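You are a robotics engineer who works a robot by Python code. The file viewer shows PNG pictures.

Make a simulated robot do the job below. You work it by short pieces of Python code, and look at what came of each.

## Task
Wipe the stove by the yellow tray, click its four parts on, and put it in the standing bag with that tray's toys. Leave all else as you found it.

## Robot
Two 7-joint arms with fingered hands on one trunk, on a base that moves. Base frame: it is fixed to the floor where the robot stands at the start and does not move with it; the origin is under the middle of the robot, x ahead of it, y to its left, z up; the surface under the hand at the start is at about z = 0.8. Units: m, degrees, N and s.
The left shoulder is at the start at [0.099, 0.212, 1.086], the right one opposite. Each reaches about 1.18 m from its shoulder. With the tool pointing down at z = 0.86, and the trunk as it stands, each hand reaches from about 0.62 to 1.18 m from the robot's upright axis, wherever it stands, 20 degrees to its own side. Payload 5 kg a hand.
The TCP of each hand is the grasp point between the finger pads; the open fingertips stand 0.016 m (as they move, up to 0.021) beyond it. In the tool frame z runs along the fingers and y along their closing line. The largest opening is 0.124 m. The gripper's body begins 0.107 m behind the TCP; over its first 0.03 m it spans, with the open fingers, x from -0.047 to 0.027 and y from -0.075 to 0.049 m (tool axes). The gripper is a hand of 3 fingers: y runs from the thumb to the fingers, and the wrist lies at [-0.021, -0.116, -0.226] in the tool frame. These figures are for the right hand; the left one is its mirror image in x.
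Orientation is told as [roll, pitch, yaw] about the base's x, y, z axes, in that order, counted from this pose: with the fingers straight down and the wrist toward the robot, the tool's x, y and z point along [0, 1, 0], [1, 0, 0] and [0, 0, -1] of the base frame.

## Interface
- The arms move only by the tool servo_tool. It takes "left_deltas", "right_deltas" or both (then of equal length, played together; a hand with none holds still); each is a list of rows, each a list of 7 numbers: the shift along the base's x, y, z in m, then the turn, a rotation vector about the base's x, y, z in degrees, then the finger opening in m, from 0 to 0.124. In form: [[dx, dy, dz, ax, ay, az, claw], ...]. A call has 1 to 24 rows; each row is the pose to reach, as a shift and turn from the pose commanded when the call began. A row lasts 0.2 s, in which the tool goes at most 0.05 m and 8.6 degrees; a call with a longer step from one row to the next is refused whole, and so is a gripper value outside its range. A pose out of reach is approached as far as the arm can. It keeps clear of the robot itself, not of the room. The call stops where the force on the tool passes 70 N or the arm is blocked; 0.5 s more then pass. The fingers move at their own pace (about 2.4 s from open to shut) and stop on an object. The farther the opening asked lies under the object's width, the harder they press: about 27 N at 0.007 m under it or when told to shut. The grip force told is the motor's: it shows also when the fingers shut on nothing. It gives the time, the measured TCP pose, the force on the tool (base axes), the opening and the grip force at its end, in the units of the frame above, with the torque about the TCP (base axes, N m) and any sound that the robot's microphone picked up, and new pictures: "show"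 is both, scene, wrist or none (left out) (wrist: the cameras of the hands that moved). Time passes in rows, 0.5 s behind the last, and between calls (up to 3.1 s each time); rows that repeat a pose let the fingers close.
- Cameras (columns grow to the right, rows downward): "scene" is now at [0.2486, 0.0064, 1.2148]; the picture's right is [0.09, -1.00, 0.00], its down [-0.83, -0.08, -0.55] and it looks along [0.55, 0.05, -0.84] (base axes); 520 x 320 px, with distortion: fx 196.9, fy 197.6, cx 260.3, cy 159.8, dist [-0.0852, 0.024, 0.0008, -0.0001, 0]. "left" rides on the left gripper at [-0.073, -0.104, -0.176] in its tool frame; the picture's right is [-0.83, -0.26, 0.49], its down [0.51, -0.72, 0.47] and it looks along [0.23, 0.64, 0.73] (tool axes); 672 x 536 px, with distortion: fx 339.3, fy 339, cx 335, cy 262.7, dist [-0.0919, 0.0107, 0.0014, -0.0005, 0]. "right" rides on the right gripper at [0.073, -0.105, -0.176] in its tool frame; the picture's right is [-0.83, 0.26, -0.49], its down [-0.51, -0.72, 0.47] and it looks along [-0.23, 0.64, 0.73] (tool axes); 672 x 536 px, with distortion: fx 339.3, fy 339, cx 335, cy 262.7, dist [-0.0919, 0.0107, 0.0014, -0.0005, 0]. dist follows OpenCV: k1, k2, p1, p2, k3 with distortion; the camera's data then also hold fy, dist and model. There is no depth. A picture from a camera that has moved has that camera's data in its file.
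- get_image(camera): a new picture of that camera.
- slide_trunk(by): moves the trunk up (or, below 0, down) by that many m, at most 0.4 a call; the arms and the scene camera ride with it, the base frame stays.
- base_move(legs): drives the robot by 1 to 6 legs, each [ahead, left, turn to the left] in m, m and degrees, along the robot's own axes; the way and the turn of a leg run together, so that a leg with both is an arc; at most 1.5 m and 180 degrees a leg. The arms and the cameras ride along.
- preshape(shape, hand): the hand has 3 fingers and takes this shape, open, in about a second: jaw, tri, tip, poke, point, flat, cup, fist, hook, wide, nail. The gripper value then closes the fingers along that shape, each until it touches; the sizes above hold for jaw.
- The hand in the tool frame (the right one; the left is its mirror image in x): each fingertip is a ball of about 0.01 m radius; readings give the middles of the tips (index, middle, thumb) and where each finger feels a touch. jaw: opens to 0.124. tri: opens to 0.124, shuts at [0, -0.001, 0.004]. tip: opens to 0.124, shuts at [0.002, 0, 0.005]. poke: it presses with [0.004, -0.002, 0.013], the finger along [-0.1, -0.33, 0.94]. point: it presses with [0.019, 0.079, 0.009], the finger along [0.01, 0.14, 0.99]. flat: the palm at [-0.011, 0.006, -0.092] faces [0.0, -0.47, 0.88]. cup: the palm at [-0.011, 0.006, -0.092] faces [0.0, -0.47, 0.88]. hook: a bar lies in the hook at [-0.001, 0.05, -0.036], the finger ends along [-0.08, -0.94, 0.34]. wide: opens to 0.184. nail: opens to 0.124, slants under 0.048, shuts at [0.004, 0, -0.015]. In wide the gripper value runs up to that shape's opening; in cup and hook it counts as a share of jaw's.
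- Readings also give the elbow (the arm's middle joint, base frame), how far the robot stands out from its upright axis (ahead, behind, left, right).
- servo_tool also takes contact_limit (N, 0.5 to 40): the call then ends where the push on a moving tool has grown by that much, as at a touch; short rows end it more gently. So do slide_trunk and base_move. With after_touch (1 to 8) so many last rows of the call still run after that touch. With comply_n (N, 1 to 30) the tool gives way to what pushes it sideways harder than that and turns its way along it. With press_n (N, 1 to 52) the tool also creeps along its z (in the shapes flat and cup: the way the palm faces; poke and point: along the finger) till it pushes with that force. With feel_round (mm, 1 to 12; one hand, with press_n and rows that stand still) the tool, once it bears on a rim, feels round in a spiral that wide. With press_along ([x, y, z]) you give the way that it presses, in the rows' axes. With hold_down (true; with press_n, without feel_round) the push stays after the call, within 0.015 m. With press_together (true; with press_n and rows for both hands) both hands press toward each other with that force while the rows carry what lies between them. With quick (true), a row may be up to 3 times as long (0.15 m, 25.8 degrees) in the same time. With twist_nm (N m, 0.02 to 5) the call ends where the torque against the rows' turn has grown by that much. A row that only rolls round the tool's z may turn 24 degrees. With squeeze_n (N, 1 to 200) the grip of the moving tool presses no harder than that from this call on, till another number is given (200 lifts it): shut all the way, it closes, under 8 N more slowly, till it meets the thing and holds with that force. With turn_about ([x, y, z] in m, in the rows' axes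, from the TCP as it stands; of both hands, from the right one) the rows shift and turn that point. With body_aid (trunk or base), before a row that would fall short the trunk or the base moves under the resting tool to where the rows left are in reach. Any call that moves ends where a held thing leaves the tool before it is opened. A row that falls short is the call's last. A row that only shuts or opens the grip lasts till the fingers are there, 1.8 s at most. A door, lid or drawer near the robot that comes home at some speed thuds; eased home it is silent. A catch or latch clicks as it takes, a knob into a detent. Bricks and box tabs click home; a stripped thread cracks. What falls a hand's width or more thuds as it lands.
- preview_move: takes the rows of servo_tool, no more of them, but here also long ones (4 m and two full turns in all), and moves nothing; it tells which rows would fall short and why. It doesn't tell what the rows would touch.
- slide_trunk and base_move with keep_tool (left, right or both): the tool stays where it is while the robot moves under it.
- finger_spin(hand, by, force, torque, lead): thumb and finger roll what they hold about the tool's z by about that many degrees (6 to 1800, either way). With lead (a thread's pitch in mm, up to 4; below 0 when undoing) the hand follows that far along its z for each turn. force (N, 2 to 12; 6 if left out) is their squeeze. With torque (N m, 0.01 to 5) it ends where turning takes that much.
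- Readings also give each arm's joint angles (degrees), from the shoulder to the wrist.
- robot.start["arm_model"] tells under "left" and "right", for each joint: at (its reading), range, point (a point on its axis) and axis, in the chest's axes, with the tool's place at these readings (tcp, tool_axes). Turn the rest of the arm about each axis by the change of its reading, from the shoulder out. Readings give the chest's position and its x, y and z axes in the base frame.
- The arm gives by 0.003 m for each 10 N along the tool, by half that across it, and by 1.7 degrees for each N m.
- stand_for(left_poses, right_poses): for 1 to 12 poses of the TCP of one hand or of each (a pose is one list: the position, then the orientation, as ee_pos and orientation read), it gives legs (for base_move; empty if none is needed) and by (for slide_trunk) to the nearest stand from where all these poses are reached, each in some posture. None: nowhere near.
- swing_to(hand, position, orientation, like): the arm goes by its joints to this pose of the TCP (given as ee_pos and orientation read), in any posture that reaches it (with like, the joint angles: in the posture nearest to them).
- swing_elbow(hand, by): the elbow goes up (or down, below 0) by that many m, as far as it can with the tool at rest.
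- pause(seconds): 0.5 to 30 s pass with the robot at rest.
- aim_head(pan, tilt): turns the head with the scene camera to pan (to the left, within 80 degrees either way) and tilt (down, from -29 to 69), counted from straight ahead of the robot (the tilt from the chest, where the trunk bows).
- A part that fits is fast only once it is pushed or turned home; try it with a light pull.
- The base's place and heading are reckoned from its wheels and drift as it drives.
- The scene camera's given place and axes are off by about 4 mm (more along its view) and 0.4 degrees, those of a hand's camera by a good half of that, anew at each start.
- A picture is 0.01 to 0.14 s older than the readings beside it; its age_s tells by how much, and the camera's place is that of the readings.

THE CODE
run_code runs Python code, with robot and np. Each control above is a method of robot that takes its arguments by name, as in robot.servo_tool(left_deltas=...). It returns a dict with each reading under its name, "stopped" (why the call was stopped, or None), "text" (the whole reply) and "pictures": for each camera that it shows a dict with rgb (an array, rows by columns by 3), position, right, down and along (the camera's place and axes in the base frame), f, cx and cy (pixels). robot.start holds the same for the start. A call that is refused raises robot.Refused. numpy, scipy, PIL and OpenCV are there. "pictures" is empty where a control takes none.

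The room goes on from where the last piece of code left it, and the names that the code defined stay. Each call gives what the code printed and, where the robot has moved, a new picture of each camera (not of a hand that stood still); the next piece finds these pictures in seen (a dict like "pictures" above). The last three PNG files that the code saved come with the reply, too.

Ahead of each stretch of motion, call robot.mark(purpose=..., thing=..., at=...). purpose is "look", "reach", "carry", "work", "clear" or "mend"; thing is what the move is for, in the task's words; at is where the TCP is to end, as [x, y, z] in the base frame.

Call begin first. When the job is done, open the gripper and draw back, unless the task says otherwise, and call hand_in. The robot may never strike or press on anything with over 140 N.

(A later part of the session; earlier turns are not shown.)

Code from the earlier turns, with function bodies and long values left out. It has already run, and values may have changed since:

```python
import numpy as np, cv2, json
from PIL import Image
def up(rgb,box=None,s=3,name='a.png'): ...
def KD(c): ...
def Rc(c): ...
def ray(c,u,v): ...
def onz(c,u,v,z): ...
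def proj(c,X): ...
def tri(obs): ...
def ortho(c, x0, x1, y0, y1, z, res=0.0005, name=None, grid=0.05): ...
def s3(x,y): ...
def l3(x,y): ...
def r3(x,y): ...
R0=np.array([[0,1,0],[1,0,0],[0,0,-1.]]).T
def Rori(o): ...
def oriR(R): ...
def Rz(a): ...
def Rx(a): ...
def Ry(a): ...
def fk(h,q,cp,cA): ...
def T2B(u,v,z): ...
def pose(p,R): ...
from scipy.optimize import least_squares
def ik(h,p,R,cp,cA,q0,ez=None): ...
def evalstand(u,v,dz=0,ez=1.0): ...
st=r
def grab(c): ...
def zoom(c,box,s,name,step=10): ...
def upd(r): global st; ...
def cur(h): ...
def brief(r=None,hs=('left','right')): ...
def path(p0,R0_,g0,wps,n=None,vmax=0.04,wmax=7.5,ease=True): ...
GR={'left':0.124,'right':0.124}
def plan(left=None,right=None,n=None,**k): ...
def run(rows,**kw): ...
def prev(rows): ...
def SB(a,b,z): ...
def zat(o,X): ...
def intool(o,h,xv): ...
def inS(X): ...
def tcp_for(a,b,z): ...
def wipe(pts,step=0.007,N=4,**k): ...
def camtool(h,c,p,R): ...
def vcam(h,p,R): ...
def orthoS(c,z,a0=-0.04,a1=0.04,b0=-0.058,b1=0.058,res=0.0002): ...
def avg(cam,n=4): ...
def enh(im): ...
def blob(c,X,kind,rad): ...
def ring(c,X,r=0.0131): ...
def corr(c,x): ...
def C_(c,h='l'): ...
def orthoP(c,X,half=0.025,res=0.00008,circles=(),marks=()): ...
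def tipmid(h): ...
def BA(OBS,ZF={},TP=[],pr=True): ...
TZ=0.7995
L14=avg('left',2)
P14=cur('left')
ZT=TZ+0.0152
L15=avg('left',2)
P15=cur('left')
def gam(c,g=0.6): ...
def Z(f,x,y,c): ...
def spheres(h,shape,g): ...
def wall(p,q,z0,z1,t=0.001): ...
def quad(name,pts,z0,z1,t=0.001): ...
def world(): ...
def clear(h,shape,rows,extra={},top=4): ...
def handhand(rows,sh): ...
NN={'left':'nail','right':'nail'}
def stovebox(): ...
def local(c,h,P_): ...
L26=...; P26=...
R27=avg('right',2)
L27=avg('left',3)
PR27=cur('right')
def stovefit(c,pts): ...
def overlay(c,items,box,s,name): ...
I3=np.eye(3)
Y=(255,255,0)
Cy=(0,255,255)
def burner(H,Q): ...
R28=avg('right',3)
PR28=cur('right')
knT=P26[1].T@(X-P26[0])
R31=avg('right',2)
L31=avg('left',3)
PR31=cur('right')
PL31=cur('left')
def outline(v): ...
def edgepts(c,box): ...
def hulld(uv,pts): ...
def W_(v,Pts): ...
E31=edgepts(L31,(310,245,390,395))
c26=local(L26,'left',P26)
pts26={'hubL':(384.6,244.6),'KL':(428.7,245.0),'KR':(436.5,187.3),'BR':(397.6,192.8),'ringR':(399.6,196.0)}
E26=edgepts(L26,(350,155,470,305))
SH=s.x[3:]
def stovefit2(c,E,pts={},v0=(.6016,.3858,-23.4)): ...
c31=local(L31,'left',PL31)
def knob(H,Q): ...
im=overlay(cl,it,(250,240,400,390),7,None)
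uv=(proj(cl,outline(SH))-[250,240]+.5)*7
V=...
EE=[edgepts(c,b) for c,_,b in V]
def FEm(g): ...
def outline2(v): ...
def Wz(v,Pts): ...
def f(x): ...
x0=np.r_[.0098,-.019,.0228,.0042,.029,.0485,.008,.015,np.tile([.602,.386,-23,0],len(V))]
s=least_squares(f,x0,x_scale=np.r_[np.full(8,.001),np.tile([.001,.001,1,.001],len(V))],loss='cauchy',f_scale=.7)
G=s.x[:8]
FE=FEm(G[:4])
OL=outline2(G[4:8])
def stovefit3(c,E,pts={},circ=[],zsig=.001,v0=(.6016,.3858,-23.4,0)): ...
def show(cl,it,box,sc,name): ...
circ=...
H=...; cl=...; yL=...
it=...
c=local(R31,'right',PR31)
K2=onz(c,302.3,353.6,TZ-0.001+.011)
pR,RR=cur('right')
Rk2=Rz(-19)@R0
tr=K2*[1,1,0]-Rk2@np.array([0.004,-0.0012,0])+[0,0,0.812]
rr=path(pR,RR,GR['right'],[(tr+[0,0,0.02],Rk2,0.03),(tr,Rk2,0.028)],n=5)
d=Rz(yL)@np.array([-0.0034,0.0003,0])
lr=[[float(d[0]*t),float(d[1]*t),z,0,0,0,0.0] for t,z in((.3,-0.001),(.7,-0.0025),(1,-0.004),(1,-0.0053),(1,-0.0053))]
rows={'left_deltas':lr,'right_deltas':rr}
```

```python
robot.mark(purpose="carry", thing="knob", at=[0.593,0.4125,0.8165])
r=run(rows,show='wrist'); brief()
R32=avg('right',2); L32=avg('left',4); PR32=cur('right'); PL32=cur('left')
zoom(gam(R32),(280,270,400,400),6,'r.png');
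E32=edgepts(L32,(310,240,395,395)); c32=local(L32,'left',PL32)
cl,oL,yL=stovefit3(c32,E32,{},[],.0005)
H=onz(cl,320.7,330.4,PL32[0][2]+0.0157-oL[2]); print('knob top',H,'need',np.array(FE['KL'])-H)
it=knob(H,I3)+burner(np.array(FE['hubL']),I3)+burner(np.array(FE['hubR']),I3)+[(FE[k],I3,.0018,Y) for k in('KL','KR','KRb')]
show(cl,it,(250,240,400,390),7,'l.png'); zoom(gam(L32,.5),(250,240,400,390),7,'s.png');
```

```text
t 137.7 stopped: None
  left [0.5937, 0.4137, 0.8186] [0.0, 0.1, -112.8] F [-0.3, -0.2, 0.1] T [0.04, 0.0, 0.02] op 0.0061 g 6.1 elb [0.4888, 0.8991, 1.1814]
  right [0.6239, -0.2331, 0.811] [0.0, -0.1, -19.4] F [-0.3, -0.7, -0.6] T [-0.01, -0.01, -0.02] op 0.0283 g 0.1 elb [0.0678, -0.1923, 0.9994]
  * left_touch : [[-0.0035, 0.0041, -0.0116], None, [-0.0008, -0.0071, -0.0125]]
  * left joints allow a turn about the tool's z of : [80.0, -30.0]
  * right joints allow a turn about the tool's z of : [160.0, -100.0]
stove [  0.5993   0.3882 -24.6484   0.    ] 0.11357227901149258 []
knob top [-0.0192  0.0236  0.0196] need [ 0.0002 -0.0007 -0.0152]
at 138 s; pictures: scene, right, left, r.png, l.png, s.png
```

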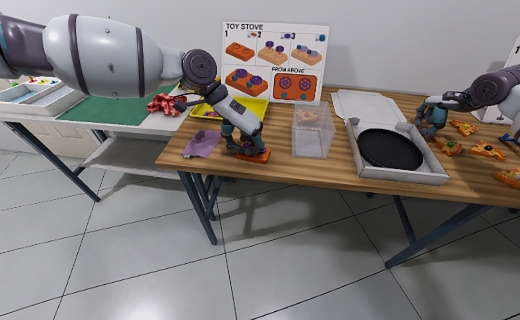

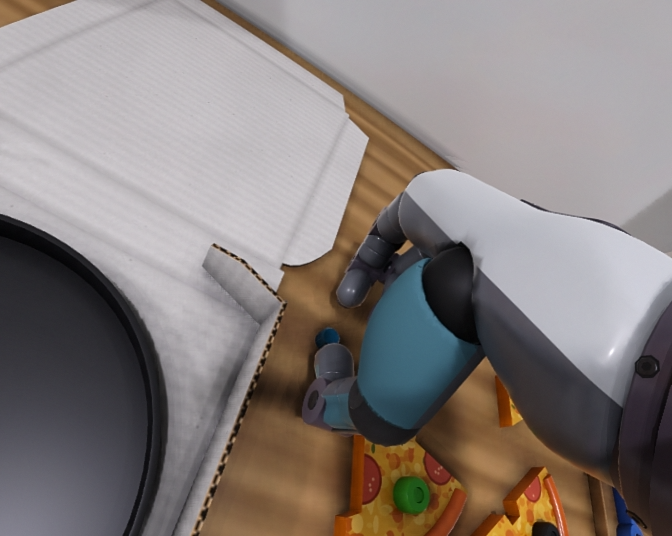

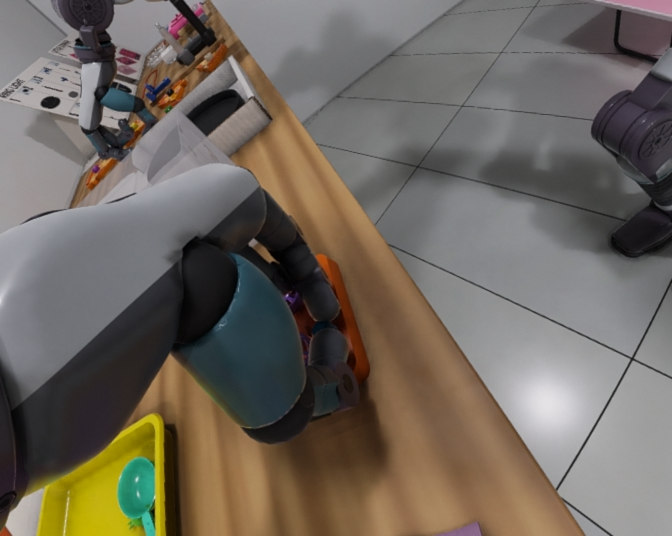

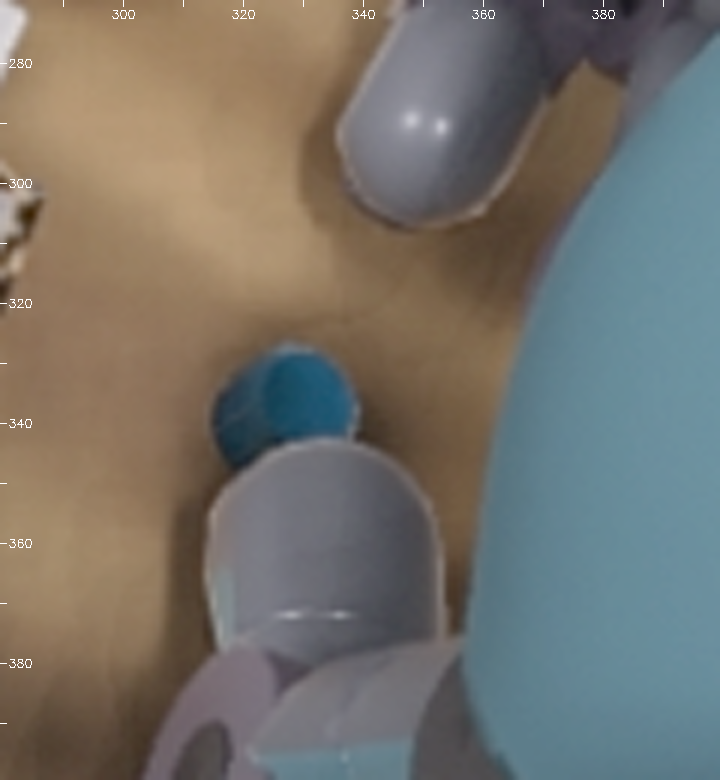

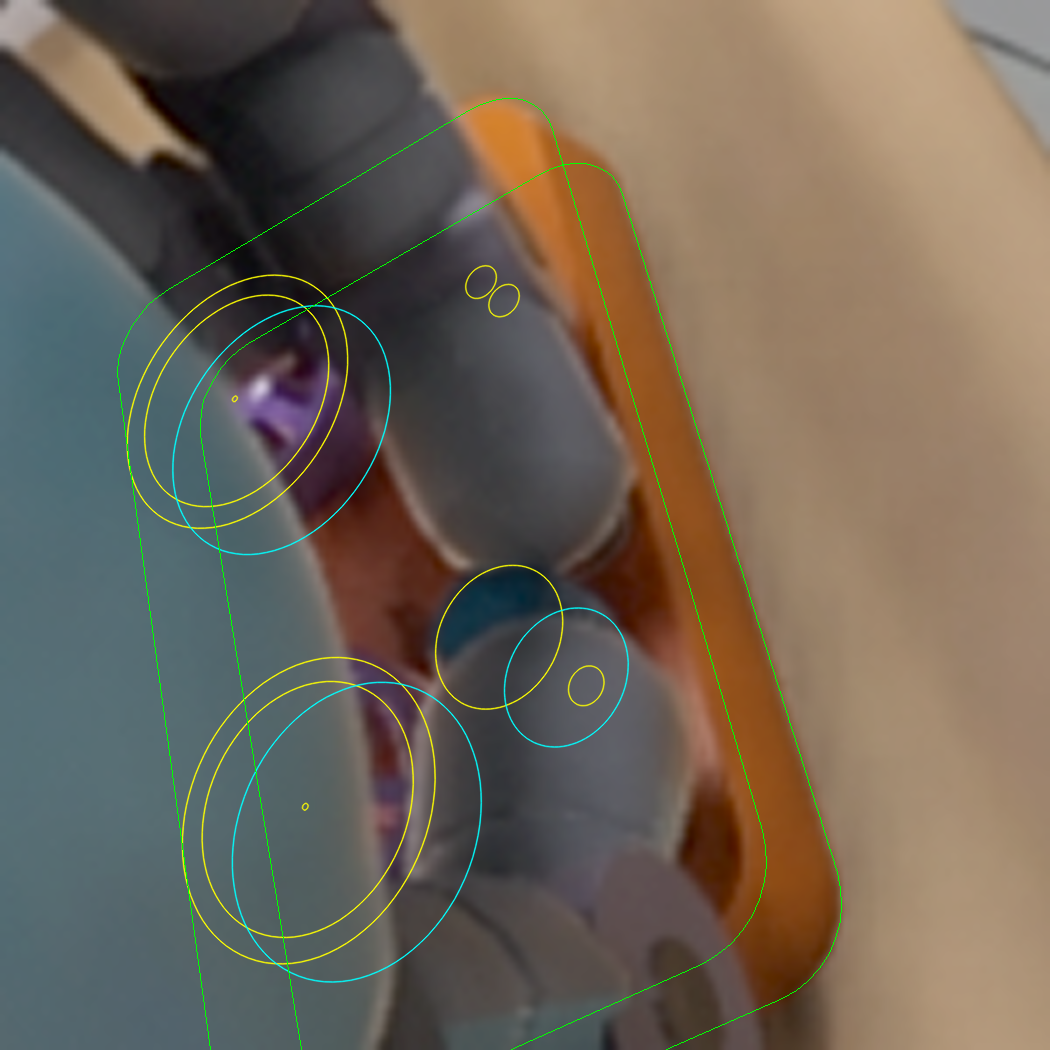

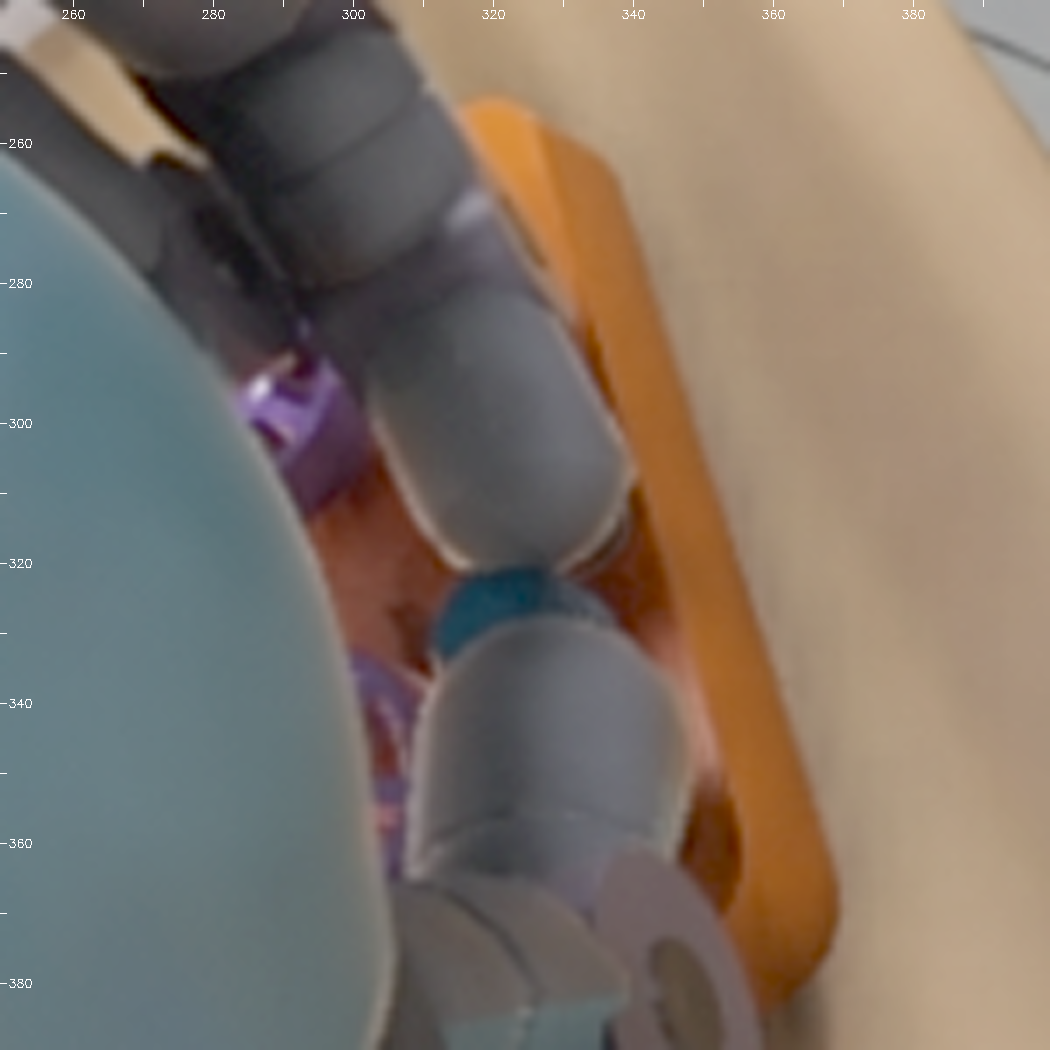

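```python
robot.mark(purpose="work", thing="knob (click on the stove)", at=[0.594,0.4125,0.81])
d=Rz(yL)@np.array([0.0005,-0.001,0])
rows=[[float(d[0]),float(d[1]),z,0,0,0,0.0] for z in(-0.001,-0.0025,-0.004,-0.0053,-0.0066,-0.008,-0.0093,-0.0105)]
r=run({'left_deltas':rows},contact_limit=6,show='wrist'); brief(hs=('left',))
L33=avg('left',3); PL33=cur('left')
zoom(gam(L33,.5),(250,240,400,390),7,'l.png');
```

```text
t 139.7 stopped: None
  left [0.5929, 0.4117, 0.8092] [0.0, 0.0, -112.8] F [0.5, -0.8, 4.7] T [-0.07, 0.03, 0.03] op 0.007 g 6.0 elb [0.4945, 0.8965, 1.1773]
  * left_touch : [[-0.0035, 0.0061, -0.0086], None, [-0.0022, -0.0069, -0.0159]]
  * left joints allow a turn about the tool's z of : [80.0, -30.0]
  * heard : snap
at 140 s; pictures: scene, left, l.png
```

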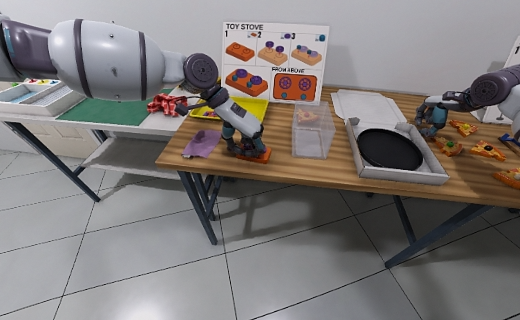

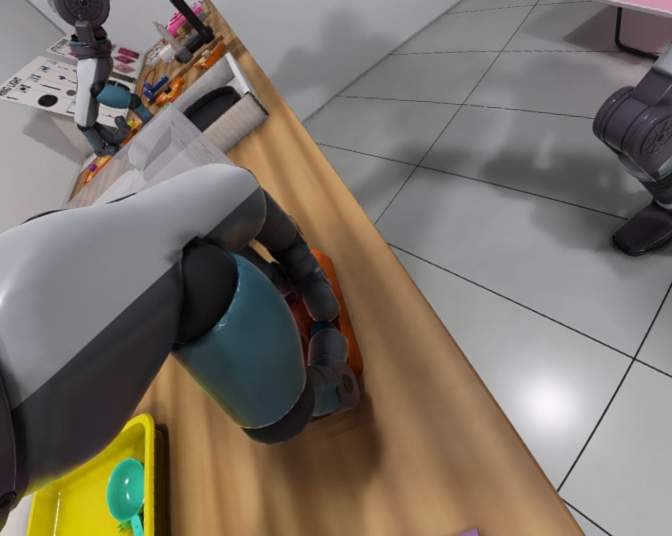

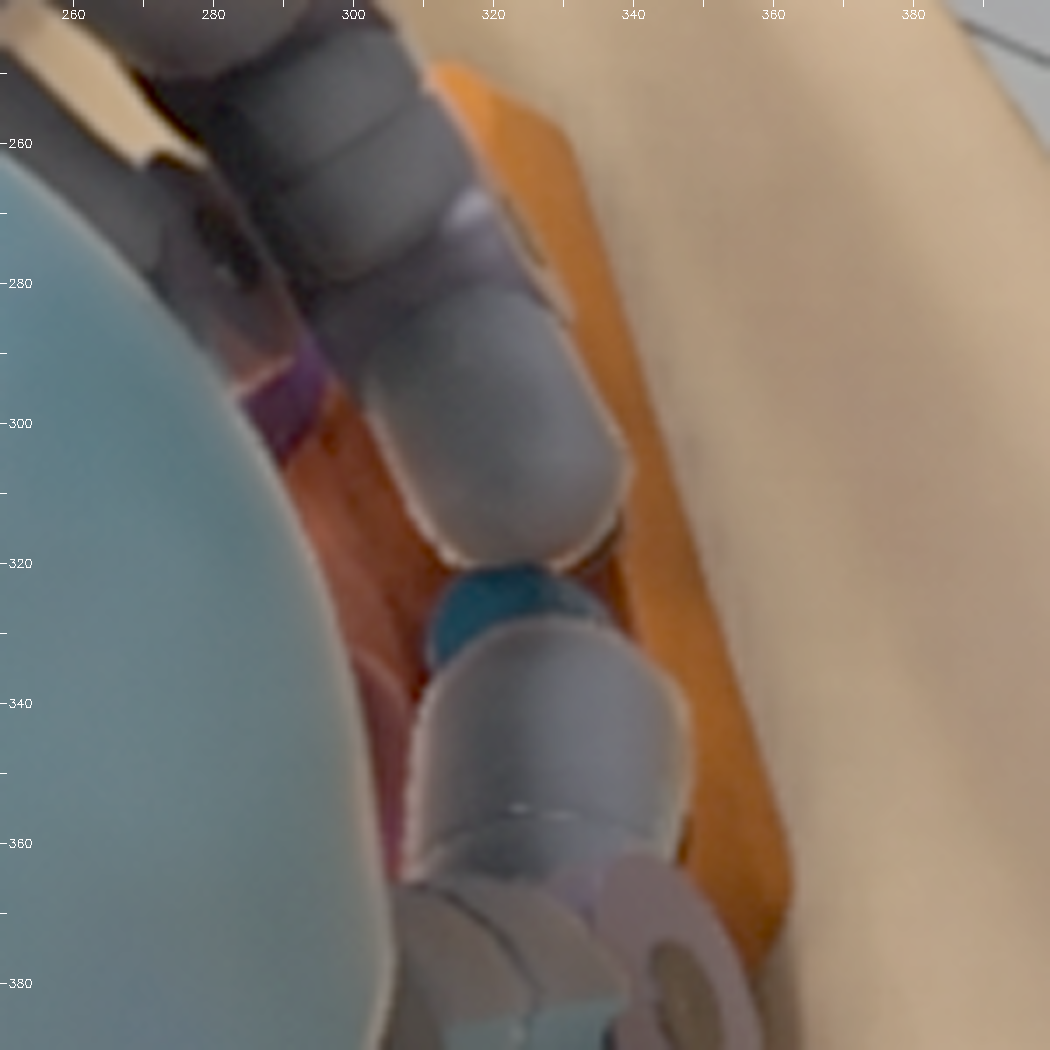

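```python
r=run({'left_deltas':[[0,0,z,0,0,0,0.0] for z in(0.002,0.004,0.006)]},show='wrist'); brief(hs=('left',))
L34=st['pictures']['left']
a=overlay(L33,[],(270,240,400,400),5,None); b=overlay(L34,[],(270,240,400,400),5,None); Image.fromarray(np.hstack([a,b])).save('l.png')
```

```text
t 140.6 stopped: None
  left [0.5946, 0.4132, 0.8137] [0.0, 0.1, -112.8] F [-0.8, -0.4, 0.1] T [0.05, 0.02, 0.0] op 0.0069 g 6.2 elb [0.4918, 0.8969, 1.1798]
  * left_touch : [[-0.0023, 0.0036, -0.0121], None, [-0.0012, -0.0096, -0.0114]]
  * left joints allow a turn about the tool's z of : [80.0, -30.0]
at 141 s; pictures: scene, left, l.png
```

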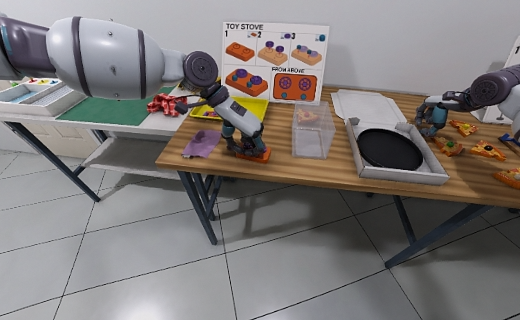

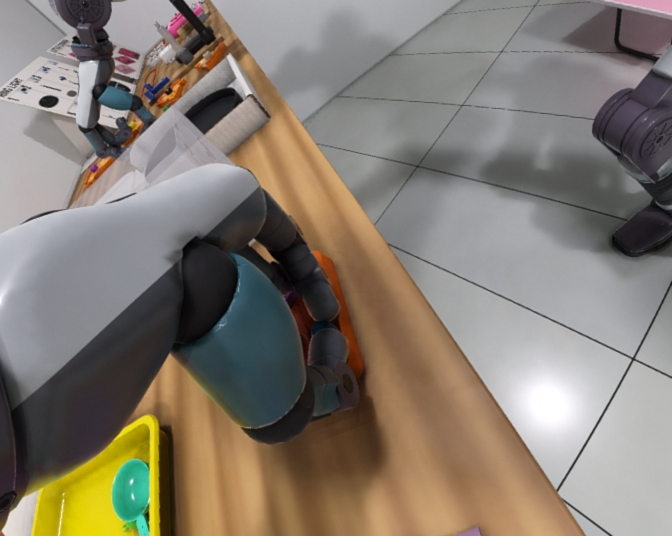

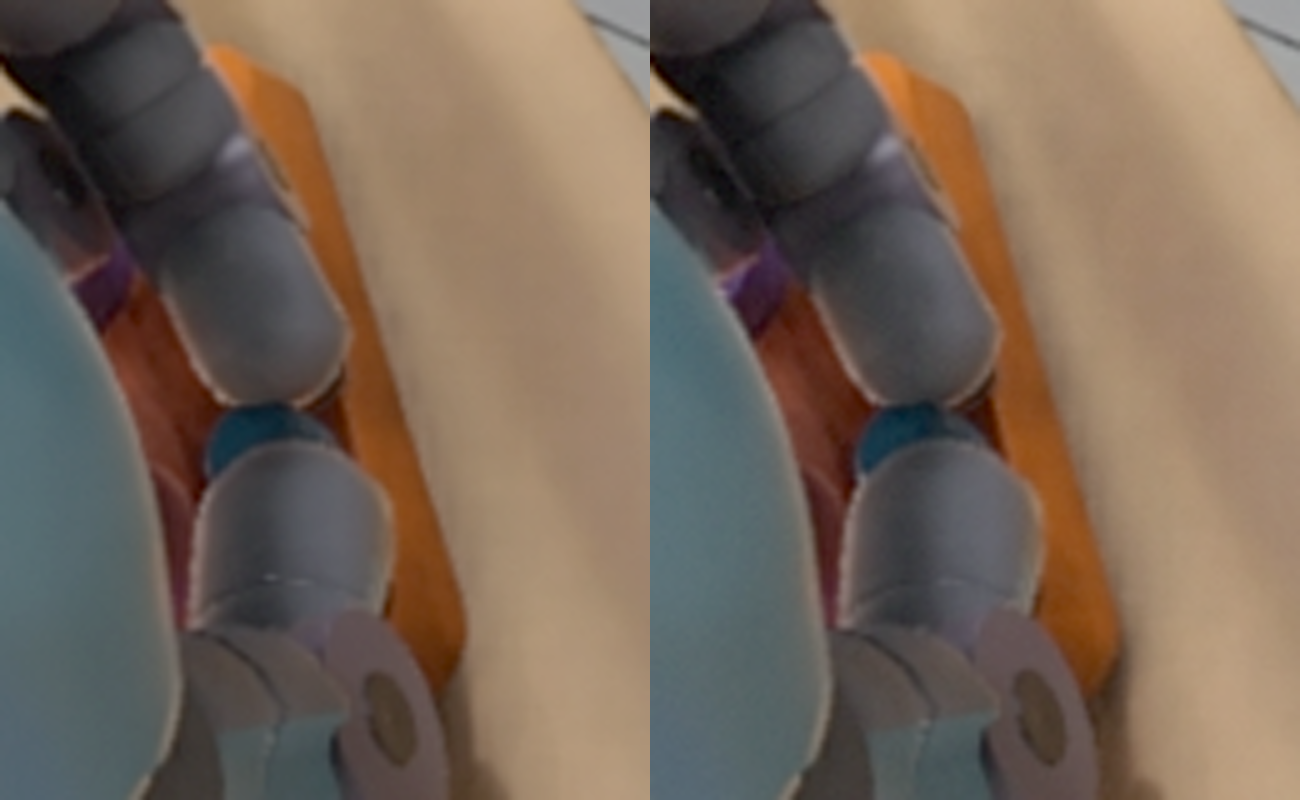

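```python
robot.mark(purpose="clear", thing="knob", at=[0.625,0.555,0.85])
r=run({'left_deltas':[[0,0,-0.0025,0,0,0,0.0],[0,0,-0.0043,0,0,0,0.0],[0,0,-0.0043,0,0,0,0.017],[0,0,-0.0043,0,0,0,0.017],[0,0,0.003,0,0,0,0.019],[0,0,0.02,0,0,0,0.022]]}); brief(hs=('left',))
rows=plan(left=[(np.array([0.60,0.46,0.852]),Rz(-100)@R0,0.026),(np.array([0.625,0.555,0.85]),Rz(-72)@R0,0.03)],vmax=0.03)
prev(rows); r=run(rows,show='wrist'); brief(hs=('left',))
L35=avg('left',3); PL35=cur('left')
u,v=proj(C_(L35),SB(0,0,0.815))[0]; print(u,v); box35=(int(u)-55,int(v)-60,int(u)+55,int(v)+65)
zoom(gam(L35),box35,8,'l.png');
c=local(R32,'right',PR32); p,R=PR32
X=onz(c,330.6,336.3,TZ-0.001+.011); print(X,R.T@(X-p))
d=X-(p+R@np.array([0.004,-0.0012,0])); d[2]=0; print(d)
robot.mark(purpose="reach", thing="second knob", at=[float(p[0]+d[0]),float(p[1]+d[1]),0.794])
rows=[[float(d[0]),float(d[1]),z,0,0,0,0.028] for z in(-0.003,-0.007,-0.011,-0.014,-0.017,-0.020,-0.022)]
r=run({'right_deltas':rows},contact_limit=2.5,show='wrist'); brief(hs=('right',))
R36=st['pictures']['right']; P36=cur('right')
zoom(gam(R36),(280,270,400,400),6,'r.png');
```

```text
t 143.1 stopped: None
  left [0.5933, 0.4129, 0.8336] [0.0, 0.1, -112.8] F [-0.9, -0.4, 0.6] T [0.0, 0.01, 0.03] op 0.0209 g 0.0 elb [0.4884, 0.9001, 1.1881]
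  * left joints allow a turn about the tool's z of : [80.0, -40.0]
8 rows: every row is in reach
left fingertips at the last pose, as now bent (base frame): [[0.628, 0.532, 0.864], [0.636, 0.562, 0.907], [0.616, 0.574, 0.866]]
t 145.2 stopped: None
  left [0.6254, 0.5542, 0.8496] [0.2, 0.0, -72.1] F [0.0, -0.5, 0.1] T [-0.01, 0.0, 0.0] op 0.0303 g 0.2 elb [0.382, 1.0266, 1.2015]
  * left joints allow a turn about the tool's z of : [170.0, -160.0]
372.6796309834939 169.3685891965738
[ 0.6237 -0.2295  0.8095] [ 0.0033 -0.0014  0.0015]
[-0.0004 -0.0006  0.    ]
t 147.0 stopped: stopped in row 7 (right hand): the force on the tool changed by as much as was asked; the commanded pose now lies on the row's line, as far along as the tool got
  right [0.6248, -0.2339, 0.7961] [0.1, -0.2, -19.2] F [0.9, 0.4, 1.0] T [0.01, -0.02, -0.02] op 0.029 g 0.1 elb [0.0653, -0.1909, 0.9943]
  * right_touch : [[0.0093, 0.02, -0.004], None, None]
  * right joints allow a turn about the tool's z of : [160.0, -100.0]
  * stopped in row 7 (right hand) : the force on the tool changed by as much as was asked; the commanded pose now lies on the row's line, as far along as the tool got
at 147 s; pictures: scene, right, left, l.png, r.png
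```

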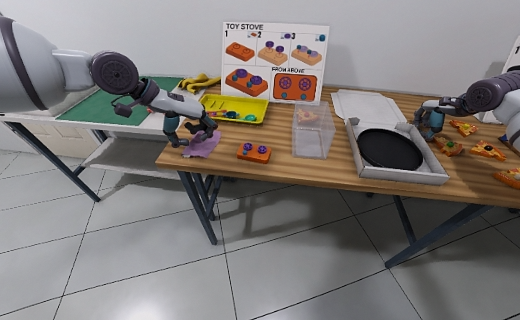

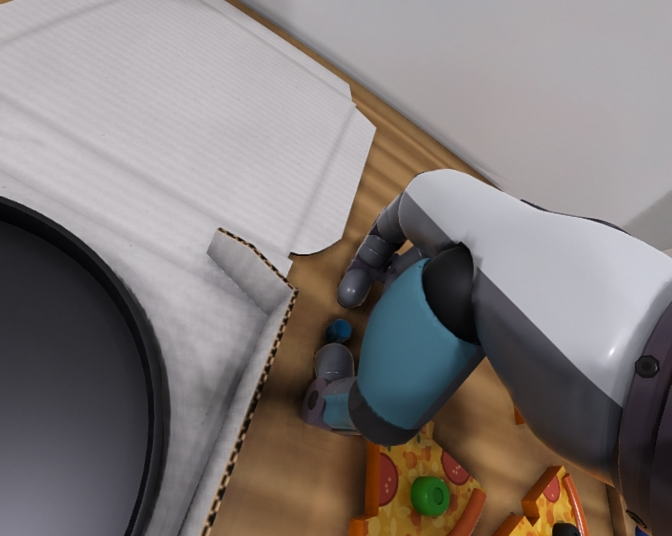

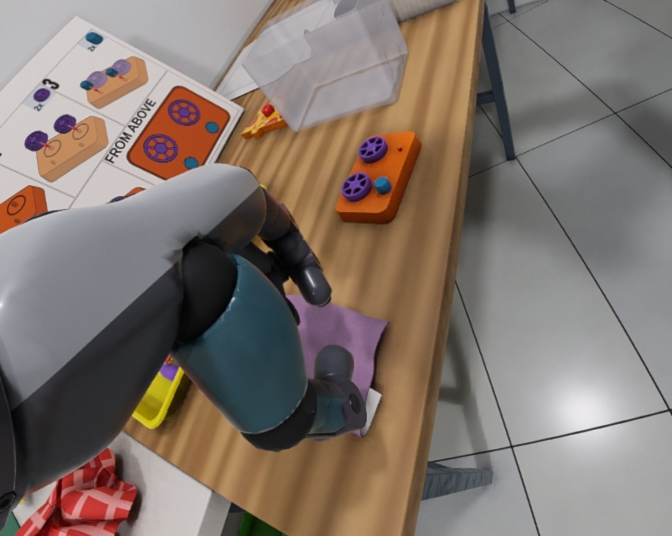

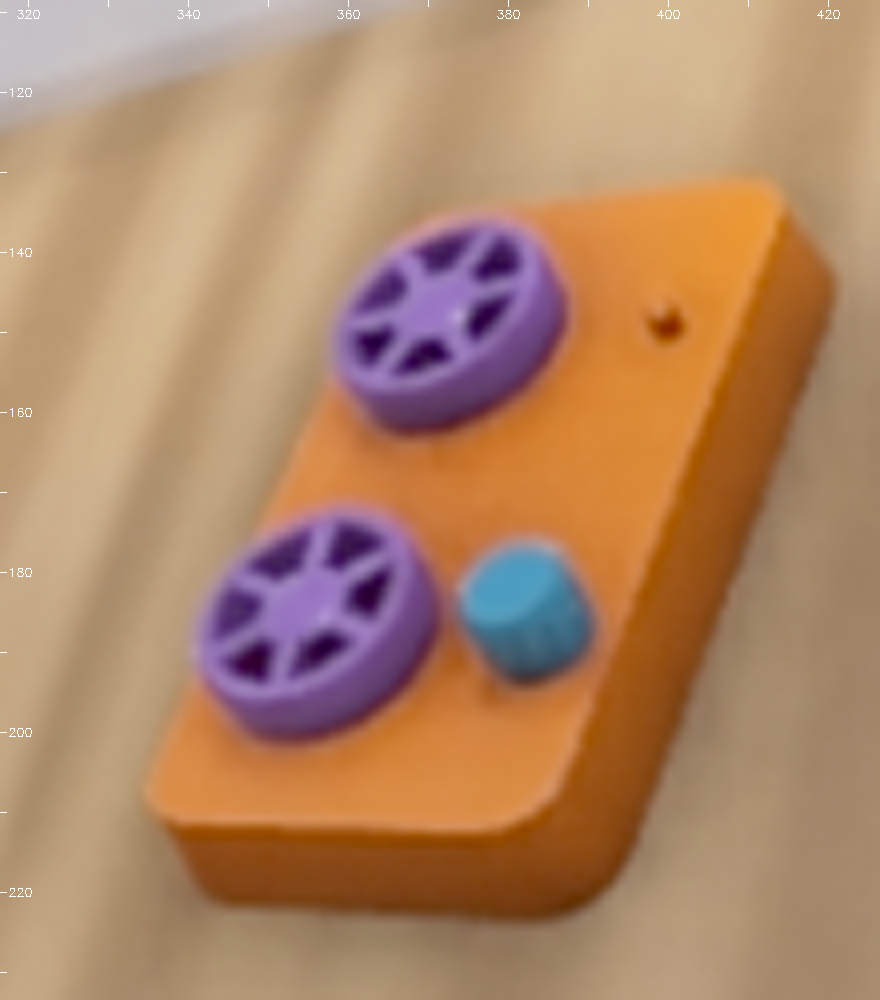

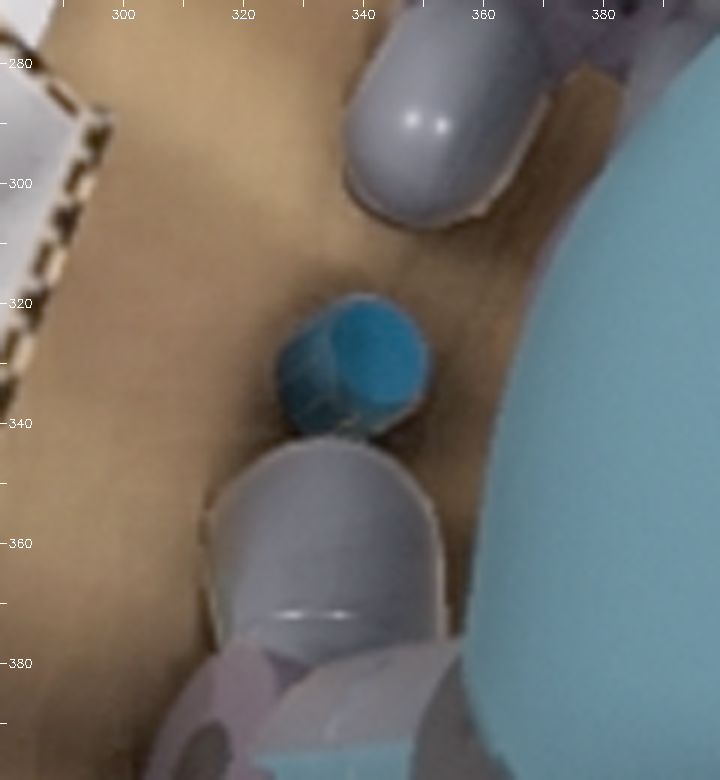

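```python
X=onz(local(R36,'right',P36),342.3,328.0,P36[0][2]+0.004+.011); print(P36[1].T@(X-P36[0]))
robot.mark(purpose="work", thing="second knob", at=[0.6248,-0.2339,0.795])
r=run({'right_deltas':[[0,0,0,0,0,0,0.0]]*3},press_n=2,squeeze_n=6,show='wrist'); brief(hs=('right',)); print(st['right_fingertips'])
R37=st['pictures']['right']; P37=cur('right')
zoom(gam(R37),(290,280,390,380),7,'a.png')
if st['right_opening']>0.004:
    robot.mark(purpose="carry", thing="second knob", at=[0.625,-0.234,0.83])
    r=run({'right_deltas':[[0,0,z,0,0,0,0.0] for z in(0.004,0.011,0.019,0.027,0.035)]},show='wrist'); brief(hs=('right',)); print(st['right_fingertips'])
    R38=st['pictures']['right']; P38=cur('right')
    zoom(gam(R38),(290,280,390,380),7,'r.png');
```

```text
[ 0.0043 -0.002  -0.015 ]
t 149.5 stopped: None
  right [0.624, -0.2343, 0.7953] [0.1, -0.1, -19.2] F [0.6, 0.2, 2.1] T [0.01, 0.0, 0.03] op 0.0069 g 6.2 elb [0.0653, -0.1909, 0.9943]
  * left_mean force : [-0.09, 0.08, -0.02]
  * right_mean force : [-0.13, 0.04, 2.26]
  * right_touch : [[0.005, 0.0041, -0.0118], None, [0.0019, -0.0094, -0.0149]]
  * right joints allow a turn about the tool's z of : [160.0, -100.0]
[[0.006, 0.0106, -0.0138], [-0.0132, -0.0041, -0.0709], [0.0028, -0.0169, -0.0168]]
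t 150.9 stopped: None
  right [0.6232, -0.2335, 0.8283] [0.0, -0.1, -19.2] F [0.0, -0.7, 0.2] T [-0.01, 0.0, 0.02] op 0.0064 g 6.2 elb [0.0668, -0.1912, 1.0049]
  * right_touch : [[0.0023, 0.0034, -0.0129], None, [0.0022, -0.0091, -0.0147]]
  * right joints allow a turn about the tool's z of : [160.0, -100.0]
[[0.006, 0.0106, -0.0138], [-0.0134, -0.0025, -0.0708], [0.0028, -0.0169, -0.0168]]
at 151 s; pictures: scene, right, a.png, r.png
```

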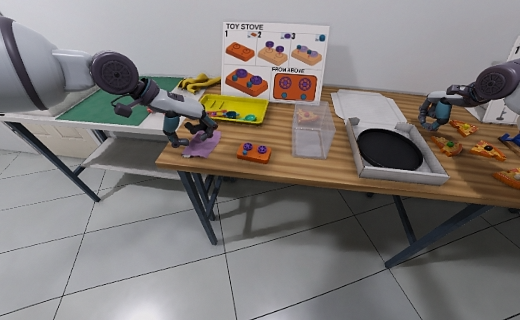

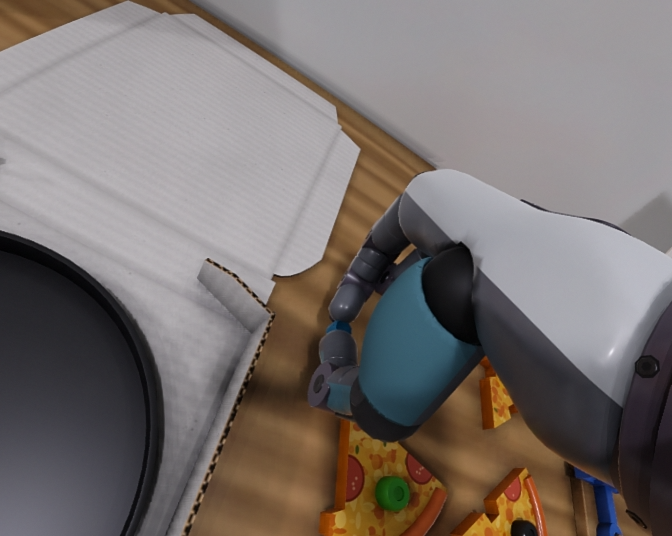

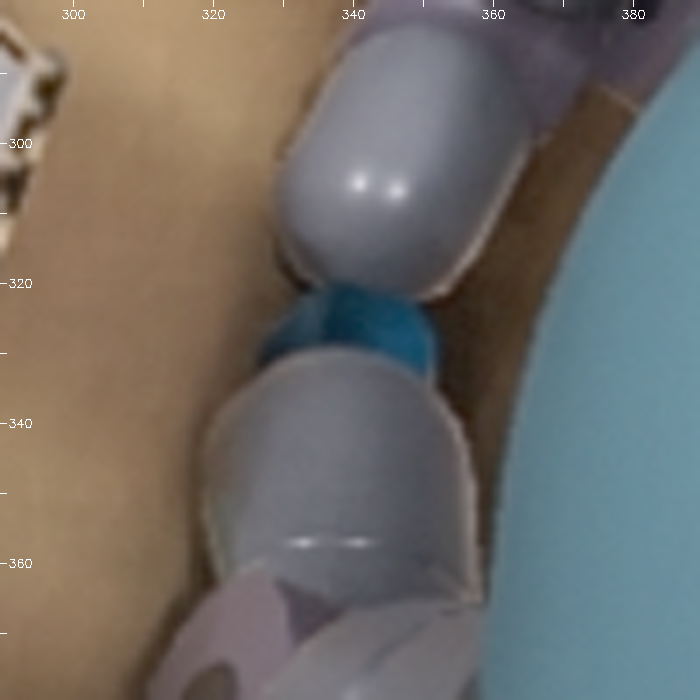

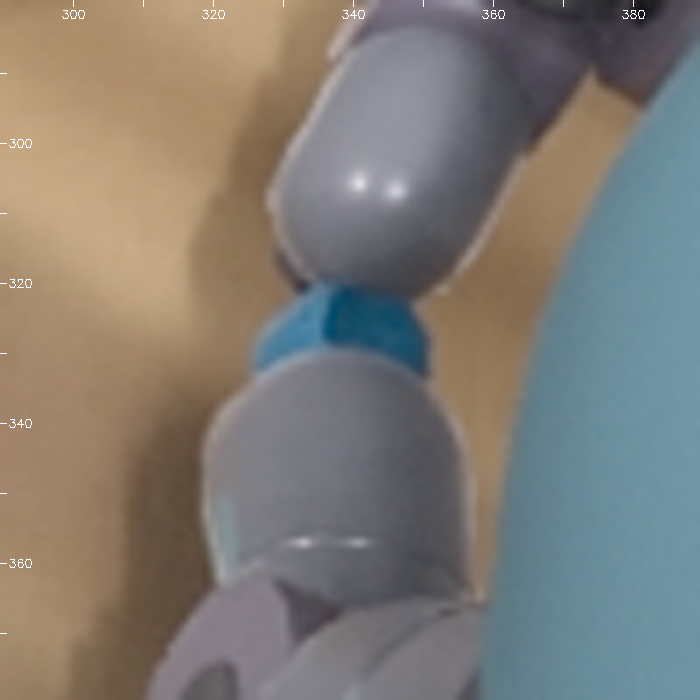

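```python
E35=edgepts(L35,(325,120,430,235)); pts35={'hubL':(354.3,184.5),'hubR':(371.0,146.8),'KR':(398.8,146.8),'knobL':(379.8,181.6)}
cl,oL,yL=stovefit3(C_(L35),E35,pts35,[],.001)
X=onz(local(R38,'right',P38),343.0,329.6,P38[0][2]+0.0148); knR=P38[1].T@(X-P38[0]); print(knR)
def stovebox():
    Q=Rz(yL); o=np.r_[oL[:2],ZT]
    return {'stove':(o-[0,0,.0076],yL,np.array([.029,.0485,.0076]))}
pR,RR=cur('right'); Ri=Rz(yL+70)@R0
KRw=np.r_[oL[:2],0]+Rz(yL)@np.array([-0.019,-0.023,0])+[0.002,0.0005,0]
tgt=KRw-(Ri@knR)*[1,1,0]+[0,0,0.825]
rows=plan(right=[(pR+[0,0.005,0.07],RR,0.0),(np.array([0.595,-0.05,0.95]),Rz(-8)@R0,0.0),(np.array([0.575,0.22,0.96]),Rz(22)@R0,0.0),(tgt+[-0.003,-0.02,0.11],Rz(42)@R0,0.0),(tgt+[0,-0.002,0.045],Ri,0.0),(tgt,Ri,0.0)],vmax=0.04)
prev(rows); clear('right','nail',rows,stovebox()); handhand(rows,NN)
```

```text
stove [  0.6002   0.3841 -24.5708  -0.0026] 0.15814644622582819 [ 0.3  0.9  0.   1.1 -0.4  1.  -0.2  0.7]
[ 0.0034 -0.0027 -0.0148]
22 rows: every row is in reach
right fingertips at the last pose, as now bent (base frame): [[0.584, 0.383, 0.84], [0.588, 0.36, 0.897], [0.566, 0.361, 0.843]]
right clearance [('stove', (0.0133, 'ttip', 21)), ('pizzabox', (0.0356, 'ttip', 0)), ('bag0', (0.0451, 'ttip', 15)), ('bag3', (0.0451, 'ttip', 15))]
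hand-hand (0.062, 'iPIP', 'iPIP', 20)
at 151 s; pictures: scene
```

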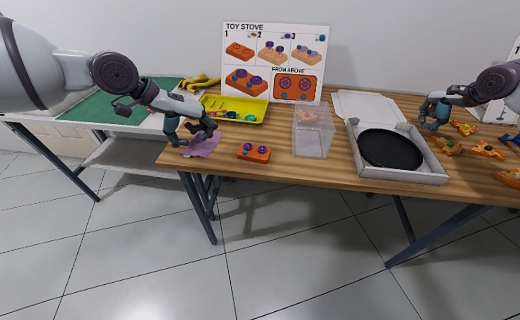

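```python
robot.mark(purpose="carry", thing="second knob", at=[float(x) for x in tgt])
r=run(rows,show='wrist'); brief(hs=('right',))
R39=avg('right',3); L39=avg('left',4); PR39=cur('right')
zoom(gam(R39),(260,230,390,400),7,'r.png');
zoom(gam(L39),(335,95,435,225),8,'l.png');
```

```text
t 155.7 stopped: None
  right [0.5818, 0.371, 0.8252] [0.1, 0.2, 45.0] F [0.9, -0.5, -1.2] T [-0.03, -0.05, -0.03] op 0.0063 g 6.0 elb [0.2616, -0.071, 0.9437]
  * right_touch : [[0.0029, 0.0037, -0.013], None, [0.0019, -0.0093, -0.015]]
  * right joints allow a turn about the tool's z of : [150.0, -190.0]
at 156 s; pictures: scene, right, r.png, l.png
```

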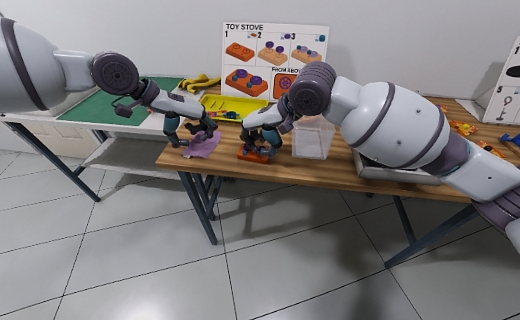

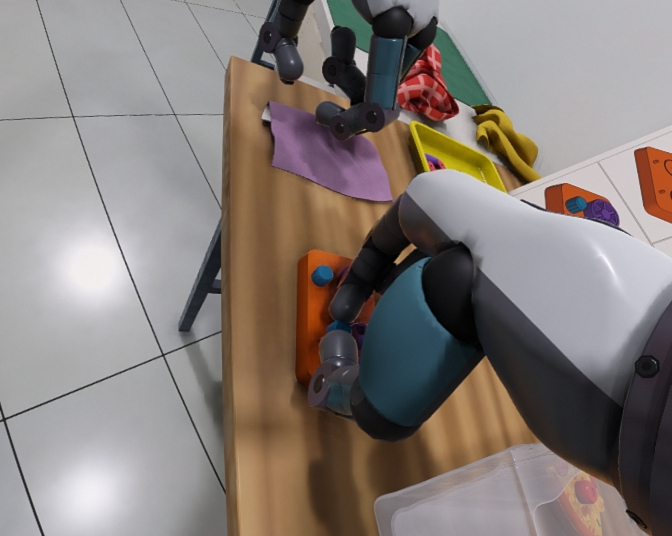

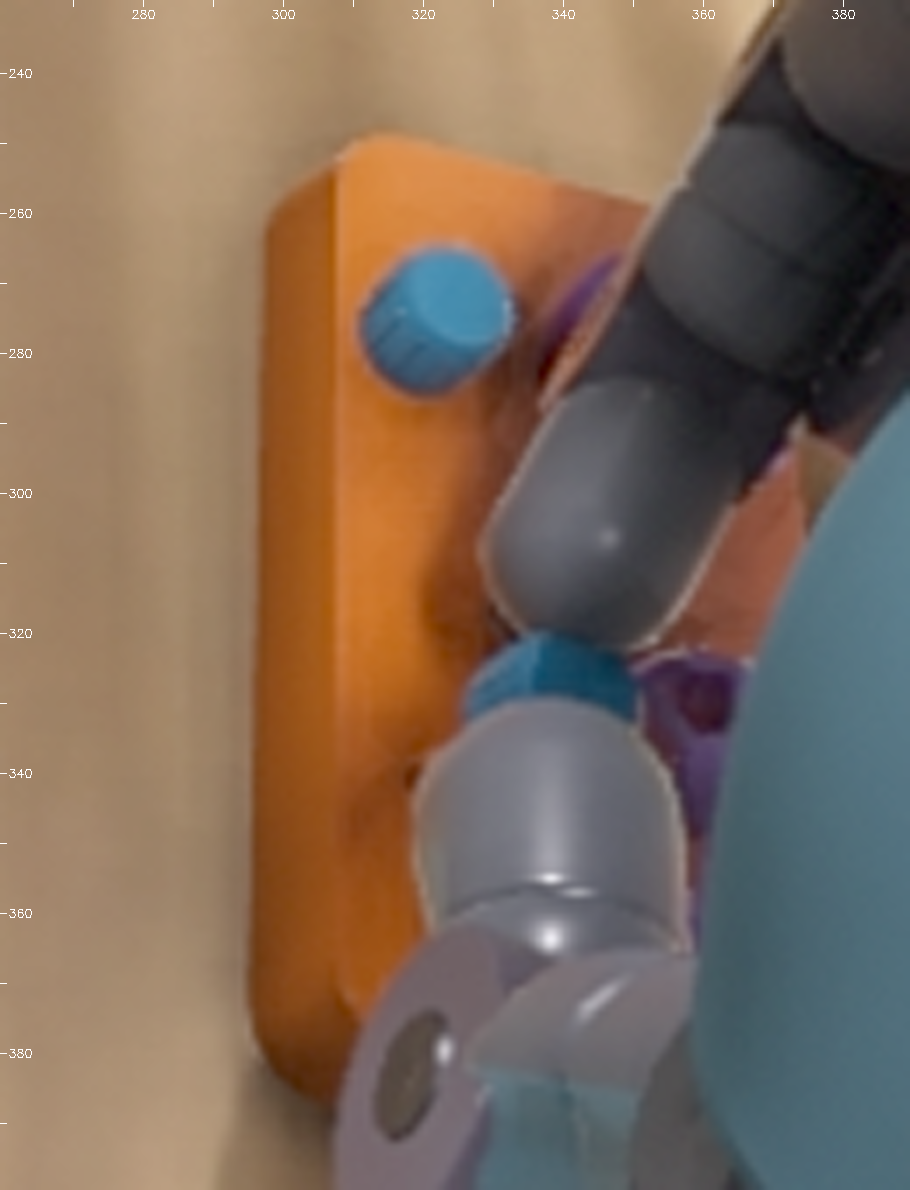

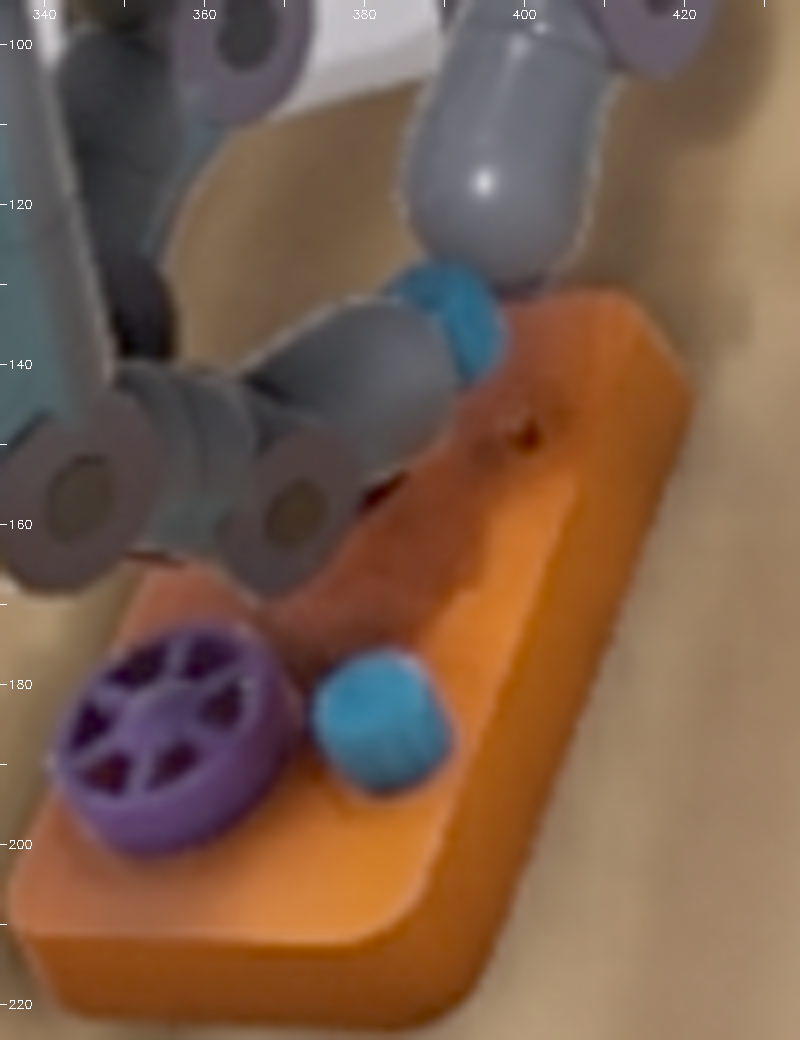

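```python
def anchor(c,X,uv):
    d=dict(c); e=proj(d,X)[0]-uv; A=Rc(d); dist=(np.array(X)-d['position'])@A[:,2]
    d['position']=d['position']+A[:,0]*e[0]*dist/d['f']+A[:,1]*e[1]*dist/d['f']; return d
clA=anchor(anchor(cl,FE['KR'],(398.8,146.8)),FE['KR'],(398.9,146.9))
E39=edgepts(R39,(285,240,345,395))
cr,oR,yR=stovefit3(local(R39,'right',PR39),E39,{'knobL':(324.7,271.6)},[],.001)
crA=anchor(cr,FE['knobL'],(324.7,271.6))
for c_ in(cr,crA):
    H=onz(c_,343.0,329.6,PR39[0][2]+0.0148-oR[2]); print('single',H,np.array(FE['KR'])-H,proj(clA,H),proj(clA,H-[0,0,.011]))
it=knob(H,I3)+knob(np.array(FE['knobL']),I3)+burner(np.array(FE['hubL']),I3)+burner(np.array(FE['hubR']),I3)+[(FE[k],I3,.0018,Y) for k in('KR','KRb')]
cl39=dict(clA); cl39['rgb']=L39['rgb']
show(crA,it,(260,230,390,400),7,'r.png'); show(cl39,it,(350,105,430,205),11,'l.png')
```

```text
stove [  0.6016   0.3861 -24.6402   0.    ] 0.10873028335015533 [0.6 0.7]
single [-0.0158 -0.0232  0.0253] [-0.0031  0.0003 -0.0209] [[387.1853 130.4564]] [[391.9237 139.3292]]
single [-0.0153 -0.0237  0.0253] [-0.0036  0.0007 -0.0209] [[386.8822 130.1738]] [[391.622  139.0407]]
at 156 s; pictures: r.png, l.png
```

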